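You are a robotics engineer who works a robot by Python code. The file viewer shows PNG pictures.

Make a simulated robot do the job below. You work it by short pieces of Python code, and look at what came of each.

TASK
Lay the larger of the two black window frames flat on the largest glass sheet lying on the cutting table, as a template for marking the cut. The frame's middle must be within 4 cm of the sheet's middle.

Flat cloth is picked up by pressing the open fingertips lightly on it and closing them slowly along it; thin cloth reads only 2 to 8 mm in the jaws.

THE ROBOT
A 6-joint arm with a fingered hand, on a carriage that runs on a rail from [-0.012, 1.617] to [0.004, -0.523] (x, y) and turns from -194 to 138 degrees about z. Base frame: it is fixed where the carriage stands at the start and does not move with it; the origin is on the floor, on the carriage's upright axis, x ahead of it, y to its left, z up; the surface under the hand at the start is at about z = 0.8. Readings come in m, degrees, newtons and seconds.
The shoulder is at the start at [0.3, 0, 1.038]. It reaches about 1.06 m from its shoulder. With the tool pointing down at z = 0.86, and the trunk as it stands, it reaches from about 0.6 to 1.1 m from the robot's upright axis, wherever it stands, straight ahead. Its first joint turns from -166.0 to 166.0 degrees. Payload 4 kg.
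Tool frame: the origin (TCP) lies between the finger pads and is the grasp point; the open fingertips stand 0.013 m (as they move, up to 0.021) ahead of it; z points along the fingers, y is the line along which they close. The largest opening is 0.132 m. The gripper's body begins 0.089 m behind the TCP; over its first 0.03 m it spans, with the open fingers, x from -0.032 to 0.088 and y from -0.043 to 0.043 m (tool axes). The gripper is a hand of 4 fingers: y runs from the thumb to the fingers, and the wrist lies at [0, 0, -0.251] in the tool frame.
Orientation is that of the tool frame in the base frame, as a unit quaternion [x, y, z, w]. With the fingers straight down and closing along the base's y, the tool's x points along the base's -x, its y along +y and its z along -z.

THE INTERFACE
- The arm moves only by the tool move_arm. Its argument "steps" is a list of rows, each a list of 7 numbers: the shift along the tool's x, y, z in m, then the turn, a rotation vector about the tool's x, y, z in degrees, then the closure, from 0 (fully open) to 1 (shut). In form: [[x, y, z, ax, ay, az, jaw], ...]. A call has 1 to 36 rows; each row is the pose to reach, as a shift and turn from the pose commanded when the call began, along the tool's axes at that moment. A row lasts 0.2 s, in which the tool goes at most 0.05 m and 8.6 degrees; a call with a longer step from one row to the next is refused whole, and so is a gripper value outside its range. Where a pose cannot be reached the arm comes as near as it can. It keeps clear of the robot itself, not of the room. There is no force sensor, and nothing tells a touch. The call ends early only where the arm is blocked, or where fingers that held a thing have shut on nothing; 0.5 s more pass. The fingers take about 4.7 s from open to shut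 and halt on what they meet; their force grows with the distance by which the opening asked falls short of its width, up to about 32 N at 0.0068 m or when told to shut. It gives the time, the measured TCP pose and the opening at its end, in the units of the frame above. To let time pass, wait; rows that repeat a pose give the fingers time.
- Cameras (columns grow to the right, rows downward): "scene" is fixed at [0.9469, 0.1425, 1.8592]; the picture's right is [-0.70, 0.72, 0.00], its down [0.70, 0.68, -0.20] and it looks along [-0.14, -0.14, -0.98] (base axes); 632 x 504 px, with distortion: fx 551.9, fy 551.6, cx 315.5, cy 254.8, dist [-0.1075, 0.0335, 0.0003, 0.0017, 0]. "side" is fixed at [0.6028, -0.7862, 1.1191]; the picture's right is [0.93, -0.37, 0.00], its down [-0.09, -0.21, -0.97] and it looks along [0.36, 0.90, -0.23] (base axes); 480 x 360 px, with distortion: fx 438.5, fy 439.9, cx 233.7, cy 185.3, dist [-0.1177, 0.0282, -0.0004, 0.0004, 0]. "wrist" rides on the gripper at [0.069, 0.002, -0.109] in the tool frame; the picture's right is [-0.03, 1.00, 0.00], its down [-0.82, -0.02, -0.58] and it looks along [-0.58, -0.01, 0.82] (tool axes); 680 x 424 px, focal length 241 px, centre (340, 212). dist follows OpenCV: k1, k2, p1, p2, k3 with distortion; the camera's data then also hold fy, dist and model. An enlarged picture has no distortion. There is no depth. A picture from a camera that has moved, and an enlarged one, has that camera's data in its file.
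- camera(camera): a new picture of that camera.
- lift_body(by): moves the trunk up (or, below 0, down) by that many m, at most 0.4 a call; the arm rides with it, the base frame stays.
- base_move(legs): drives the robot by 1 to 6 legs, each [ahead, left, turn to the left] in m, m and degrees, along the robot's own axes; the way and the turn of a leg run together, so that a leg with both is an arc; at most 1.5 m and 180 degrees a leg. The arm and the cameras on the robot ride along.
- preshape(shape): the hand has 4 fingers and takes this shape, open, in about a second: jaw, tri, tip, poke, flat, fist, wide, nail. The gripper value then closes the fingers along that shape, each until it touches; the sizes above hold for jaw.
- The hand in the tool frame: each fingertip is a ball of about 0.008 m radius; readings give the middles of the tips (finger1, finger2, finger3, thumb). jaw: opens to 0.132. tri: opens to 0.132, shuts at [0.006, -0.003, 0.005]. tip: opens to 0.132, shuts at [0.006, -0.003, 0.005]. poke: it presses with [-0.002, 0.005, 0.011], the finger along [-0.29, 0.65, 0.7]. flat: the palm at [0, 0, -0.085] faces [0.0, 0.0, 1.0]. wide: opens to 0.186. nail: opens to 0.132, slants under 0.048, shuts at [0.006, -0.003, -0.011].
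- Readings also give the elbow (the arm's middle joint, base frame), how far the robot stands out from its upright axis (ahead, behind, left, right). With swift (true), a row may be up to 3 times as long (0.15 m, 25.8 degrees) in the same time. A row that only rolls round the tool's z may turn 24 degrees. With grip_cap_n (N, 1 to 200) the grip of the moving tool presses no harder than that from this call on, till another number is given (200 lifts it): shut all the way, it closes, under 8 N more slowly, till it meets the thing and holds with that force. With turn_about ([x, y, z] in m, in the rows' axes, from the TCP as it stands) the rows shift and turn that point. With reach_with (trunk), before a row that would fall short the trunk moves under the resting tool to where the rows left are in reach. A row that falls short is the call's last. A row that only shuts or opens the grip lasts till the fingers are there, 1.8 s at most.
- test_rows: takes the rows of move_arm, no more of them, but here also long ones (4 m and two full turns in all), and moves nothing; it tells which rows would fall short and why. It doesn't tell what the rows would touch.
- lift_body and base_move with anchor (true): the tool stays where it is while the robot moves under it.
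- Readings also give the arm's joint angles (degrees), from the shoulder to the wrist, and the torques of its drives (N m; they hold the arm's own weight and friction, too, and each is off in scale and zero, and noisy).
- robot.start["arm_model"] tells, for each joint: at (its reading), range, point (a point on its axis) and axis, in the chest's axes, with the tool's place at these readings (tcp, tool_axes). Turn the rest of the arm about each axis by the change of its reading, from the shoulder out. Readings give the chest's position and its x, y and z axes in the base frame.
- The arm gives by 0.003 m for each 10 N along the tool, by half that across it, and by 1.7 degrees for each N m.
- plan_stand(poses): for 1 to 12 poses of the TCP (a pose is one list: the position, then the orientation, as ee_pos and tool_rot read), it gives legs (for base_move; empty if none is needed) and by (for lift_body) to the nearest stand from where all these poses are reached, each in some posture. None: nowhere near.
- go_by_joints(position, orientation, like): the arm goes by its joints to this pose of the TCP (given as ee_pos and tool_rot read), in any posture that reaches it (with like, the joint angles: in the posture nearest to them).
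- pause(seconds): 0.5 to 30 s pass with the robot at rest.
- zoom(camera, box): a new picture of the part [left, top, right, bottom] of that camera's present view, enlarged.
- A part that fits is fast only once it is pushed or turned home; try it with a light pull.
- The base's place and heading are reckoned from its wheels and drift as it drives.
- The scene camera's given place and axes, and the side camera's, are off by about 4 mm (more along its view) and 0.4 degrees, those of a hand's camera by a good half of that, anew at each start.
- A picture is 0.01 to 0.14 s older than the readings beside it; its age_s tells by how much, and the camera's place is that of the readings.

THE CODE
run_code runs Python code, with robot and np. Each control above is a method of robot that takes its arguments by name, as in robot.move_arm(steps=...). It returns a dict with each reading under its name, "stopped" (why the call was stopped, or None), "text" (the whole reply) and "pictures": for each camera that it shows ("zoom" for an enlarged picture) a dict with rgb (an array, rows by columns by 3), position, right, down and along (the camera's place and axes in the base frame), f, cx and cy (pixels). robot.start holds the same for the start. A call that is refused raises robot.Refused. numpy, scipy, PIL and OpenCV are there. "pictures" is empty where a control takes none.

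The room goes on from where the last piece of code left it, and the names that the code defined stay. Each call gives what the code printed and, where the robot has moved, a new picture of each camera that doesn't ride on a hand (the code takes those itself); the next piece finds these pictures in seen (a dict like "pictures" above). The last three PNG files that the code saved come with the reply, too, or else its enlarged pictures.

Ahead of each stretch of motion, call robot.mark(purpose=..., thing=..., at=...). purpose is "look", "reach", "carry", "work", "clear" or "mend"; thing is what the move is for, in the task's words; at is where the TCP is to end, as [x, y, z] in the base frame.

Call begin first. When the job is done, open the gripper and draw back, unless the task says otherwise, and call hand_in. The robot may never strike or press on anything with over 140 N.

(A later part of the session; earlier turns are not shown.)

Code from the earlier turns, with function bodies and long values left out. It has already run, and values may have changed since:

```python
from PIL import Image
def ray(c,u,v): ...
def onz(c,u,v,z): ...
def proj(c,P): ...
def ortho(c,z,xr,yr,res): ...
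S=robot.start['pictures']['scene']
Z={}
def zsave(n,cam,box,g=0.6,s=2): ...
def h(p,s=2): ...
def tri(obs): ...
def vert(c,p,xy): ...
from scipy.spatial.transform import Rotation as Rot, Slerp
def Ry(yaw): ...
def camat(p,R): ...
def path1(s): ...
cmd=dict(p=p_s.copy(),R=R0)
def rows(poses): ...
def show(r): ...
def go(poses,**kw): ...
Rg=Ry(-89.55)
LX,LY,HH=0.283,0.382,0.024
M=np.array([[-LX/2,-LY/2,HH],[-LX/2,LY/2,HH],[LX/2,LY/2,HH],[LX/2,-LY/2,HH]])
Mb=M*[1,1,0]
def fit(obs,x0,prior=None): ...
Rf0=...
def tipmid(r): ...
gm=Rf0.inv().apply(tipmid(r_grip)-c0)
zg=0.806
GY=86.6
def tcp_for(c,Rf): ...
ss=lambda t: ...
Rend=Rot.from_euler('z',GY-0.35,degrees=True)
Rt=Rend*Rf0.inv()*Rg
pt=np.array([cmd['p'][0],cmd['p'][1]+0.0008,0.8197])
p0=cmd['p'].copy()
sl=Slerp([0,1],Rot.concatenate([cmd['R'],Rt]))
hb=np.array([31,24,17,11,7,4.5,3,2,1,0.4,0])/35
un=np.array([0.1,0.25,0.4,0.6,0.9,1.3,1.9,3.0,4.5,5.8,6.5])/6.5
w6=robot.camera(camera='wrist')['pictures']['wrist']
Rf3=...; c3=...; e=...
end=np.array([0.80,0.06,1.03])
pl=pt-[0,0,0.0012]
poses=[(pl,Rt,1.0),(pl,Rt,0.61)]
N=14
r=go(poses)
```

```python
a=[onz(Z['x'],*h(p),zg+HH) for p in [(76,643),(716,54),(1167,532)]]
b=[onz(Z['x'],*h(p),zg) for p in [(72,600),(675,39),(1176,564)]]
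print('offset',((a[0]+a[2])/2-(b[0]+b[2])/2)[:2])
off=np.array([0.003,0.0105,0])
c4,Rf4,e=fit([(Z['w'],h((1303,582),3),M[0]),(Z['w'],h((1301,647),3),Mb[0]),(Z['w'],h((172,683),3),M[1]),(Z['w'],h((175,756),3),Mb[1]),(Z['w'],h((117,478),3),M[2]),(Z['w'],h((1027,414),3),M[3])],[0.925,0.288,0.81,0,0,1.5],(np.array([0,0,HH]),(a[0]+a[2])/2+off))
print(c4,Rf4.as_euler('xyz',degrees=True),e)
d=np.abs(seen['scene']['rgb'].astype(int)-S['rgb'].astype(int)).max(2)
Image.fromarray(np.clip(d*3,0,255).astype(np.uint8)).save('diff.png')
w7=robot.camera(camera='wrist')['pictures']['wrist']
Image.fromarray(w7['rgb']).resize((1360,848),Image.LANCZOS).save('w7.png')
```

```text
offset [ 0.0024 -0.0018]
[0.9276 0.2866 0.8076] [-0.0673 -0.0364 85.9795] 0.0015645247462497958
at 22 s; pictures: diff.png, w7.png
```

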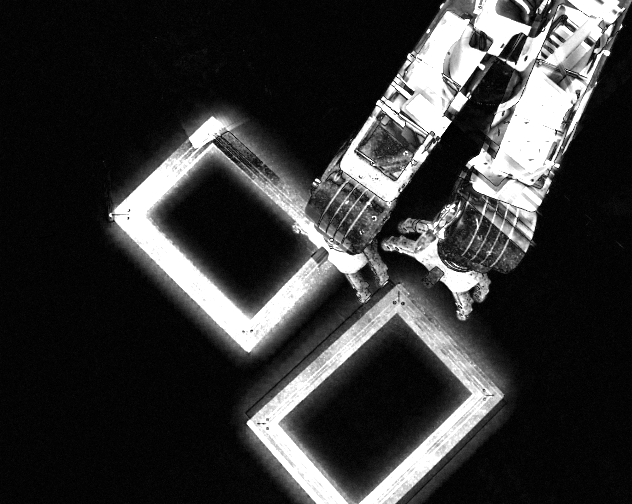

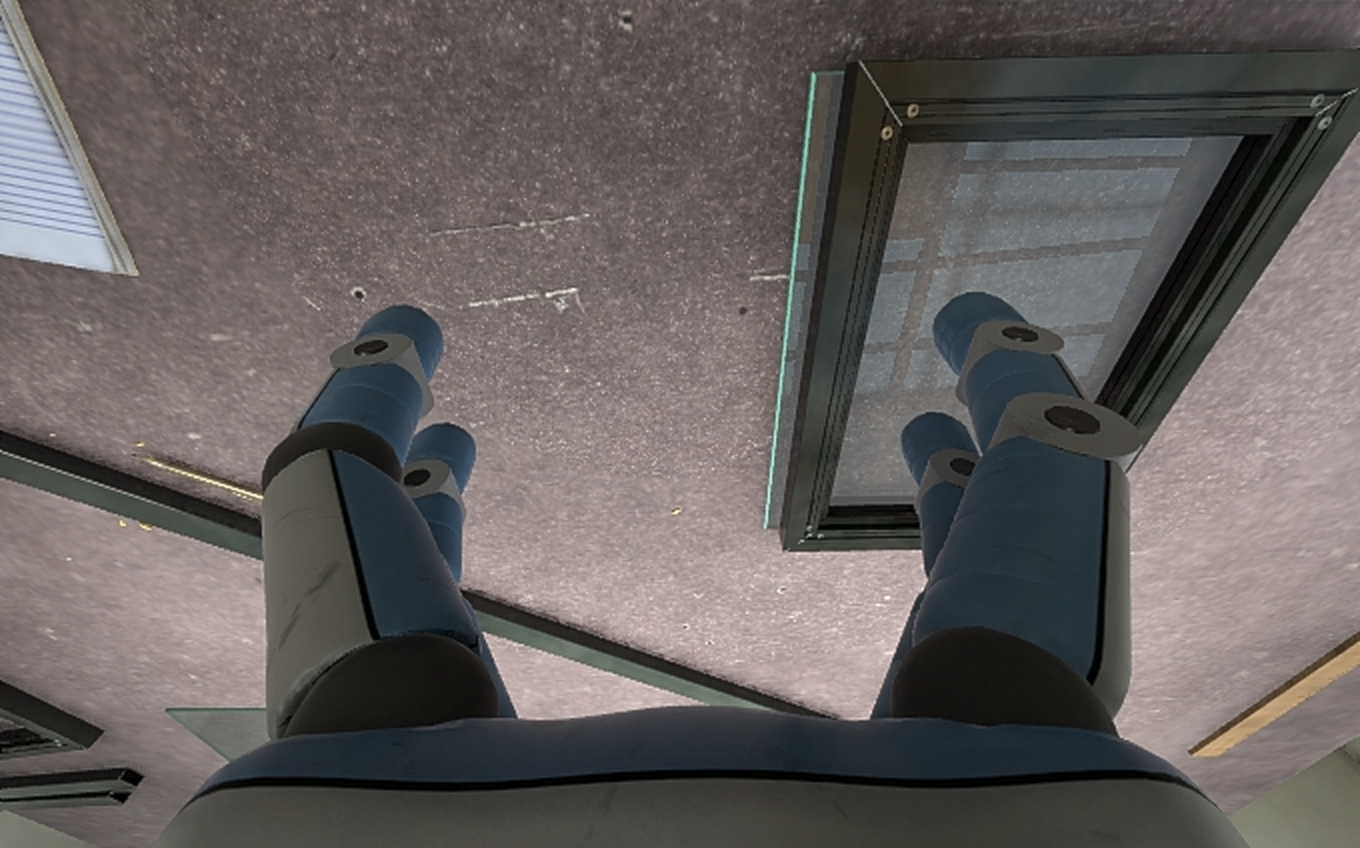

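Request:
hand_in()

```text
Handed in.
```

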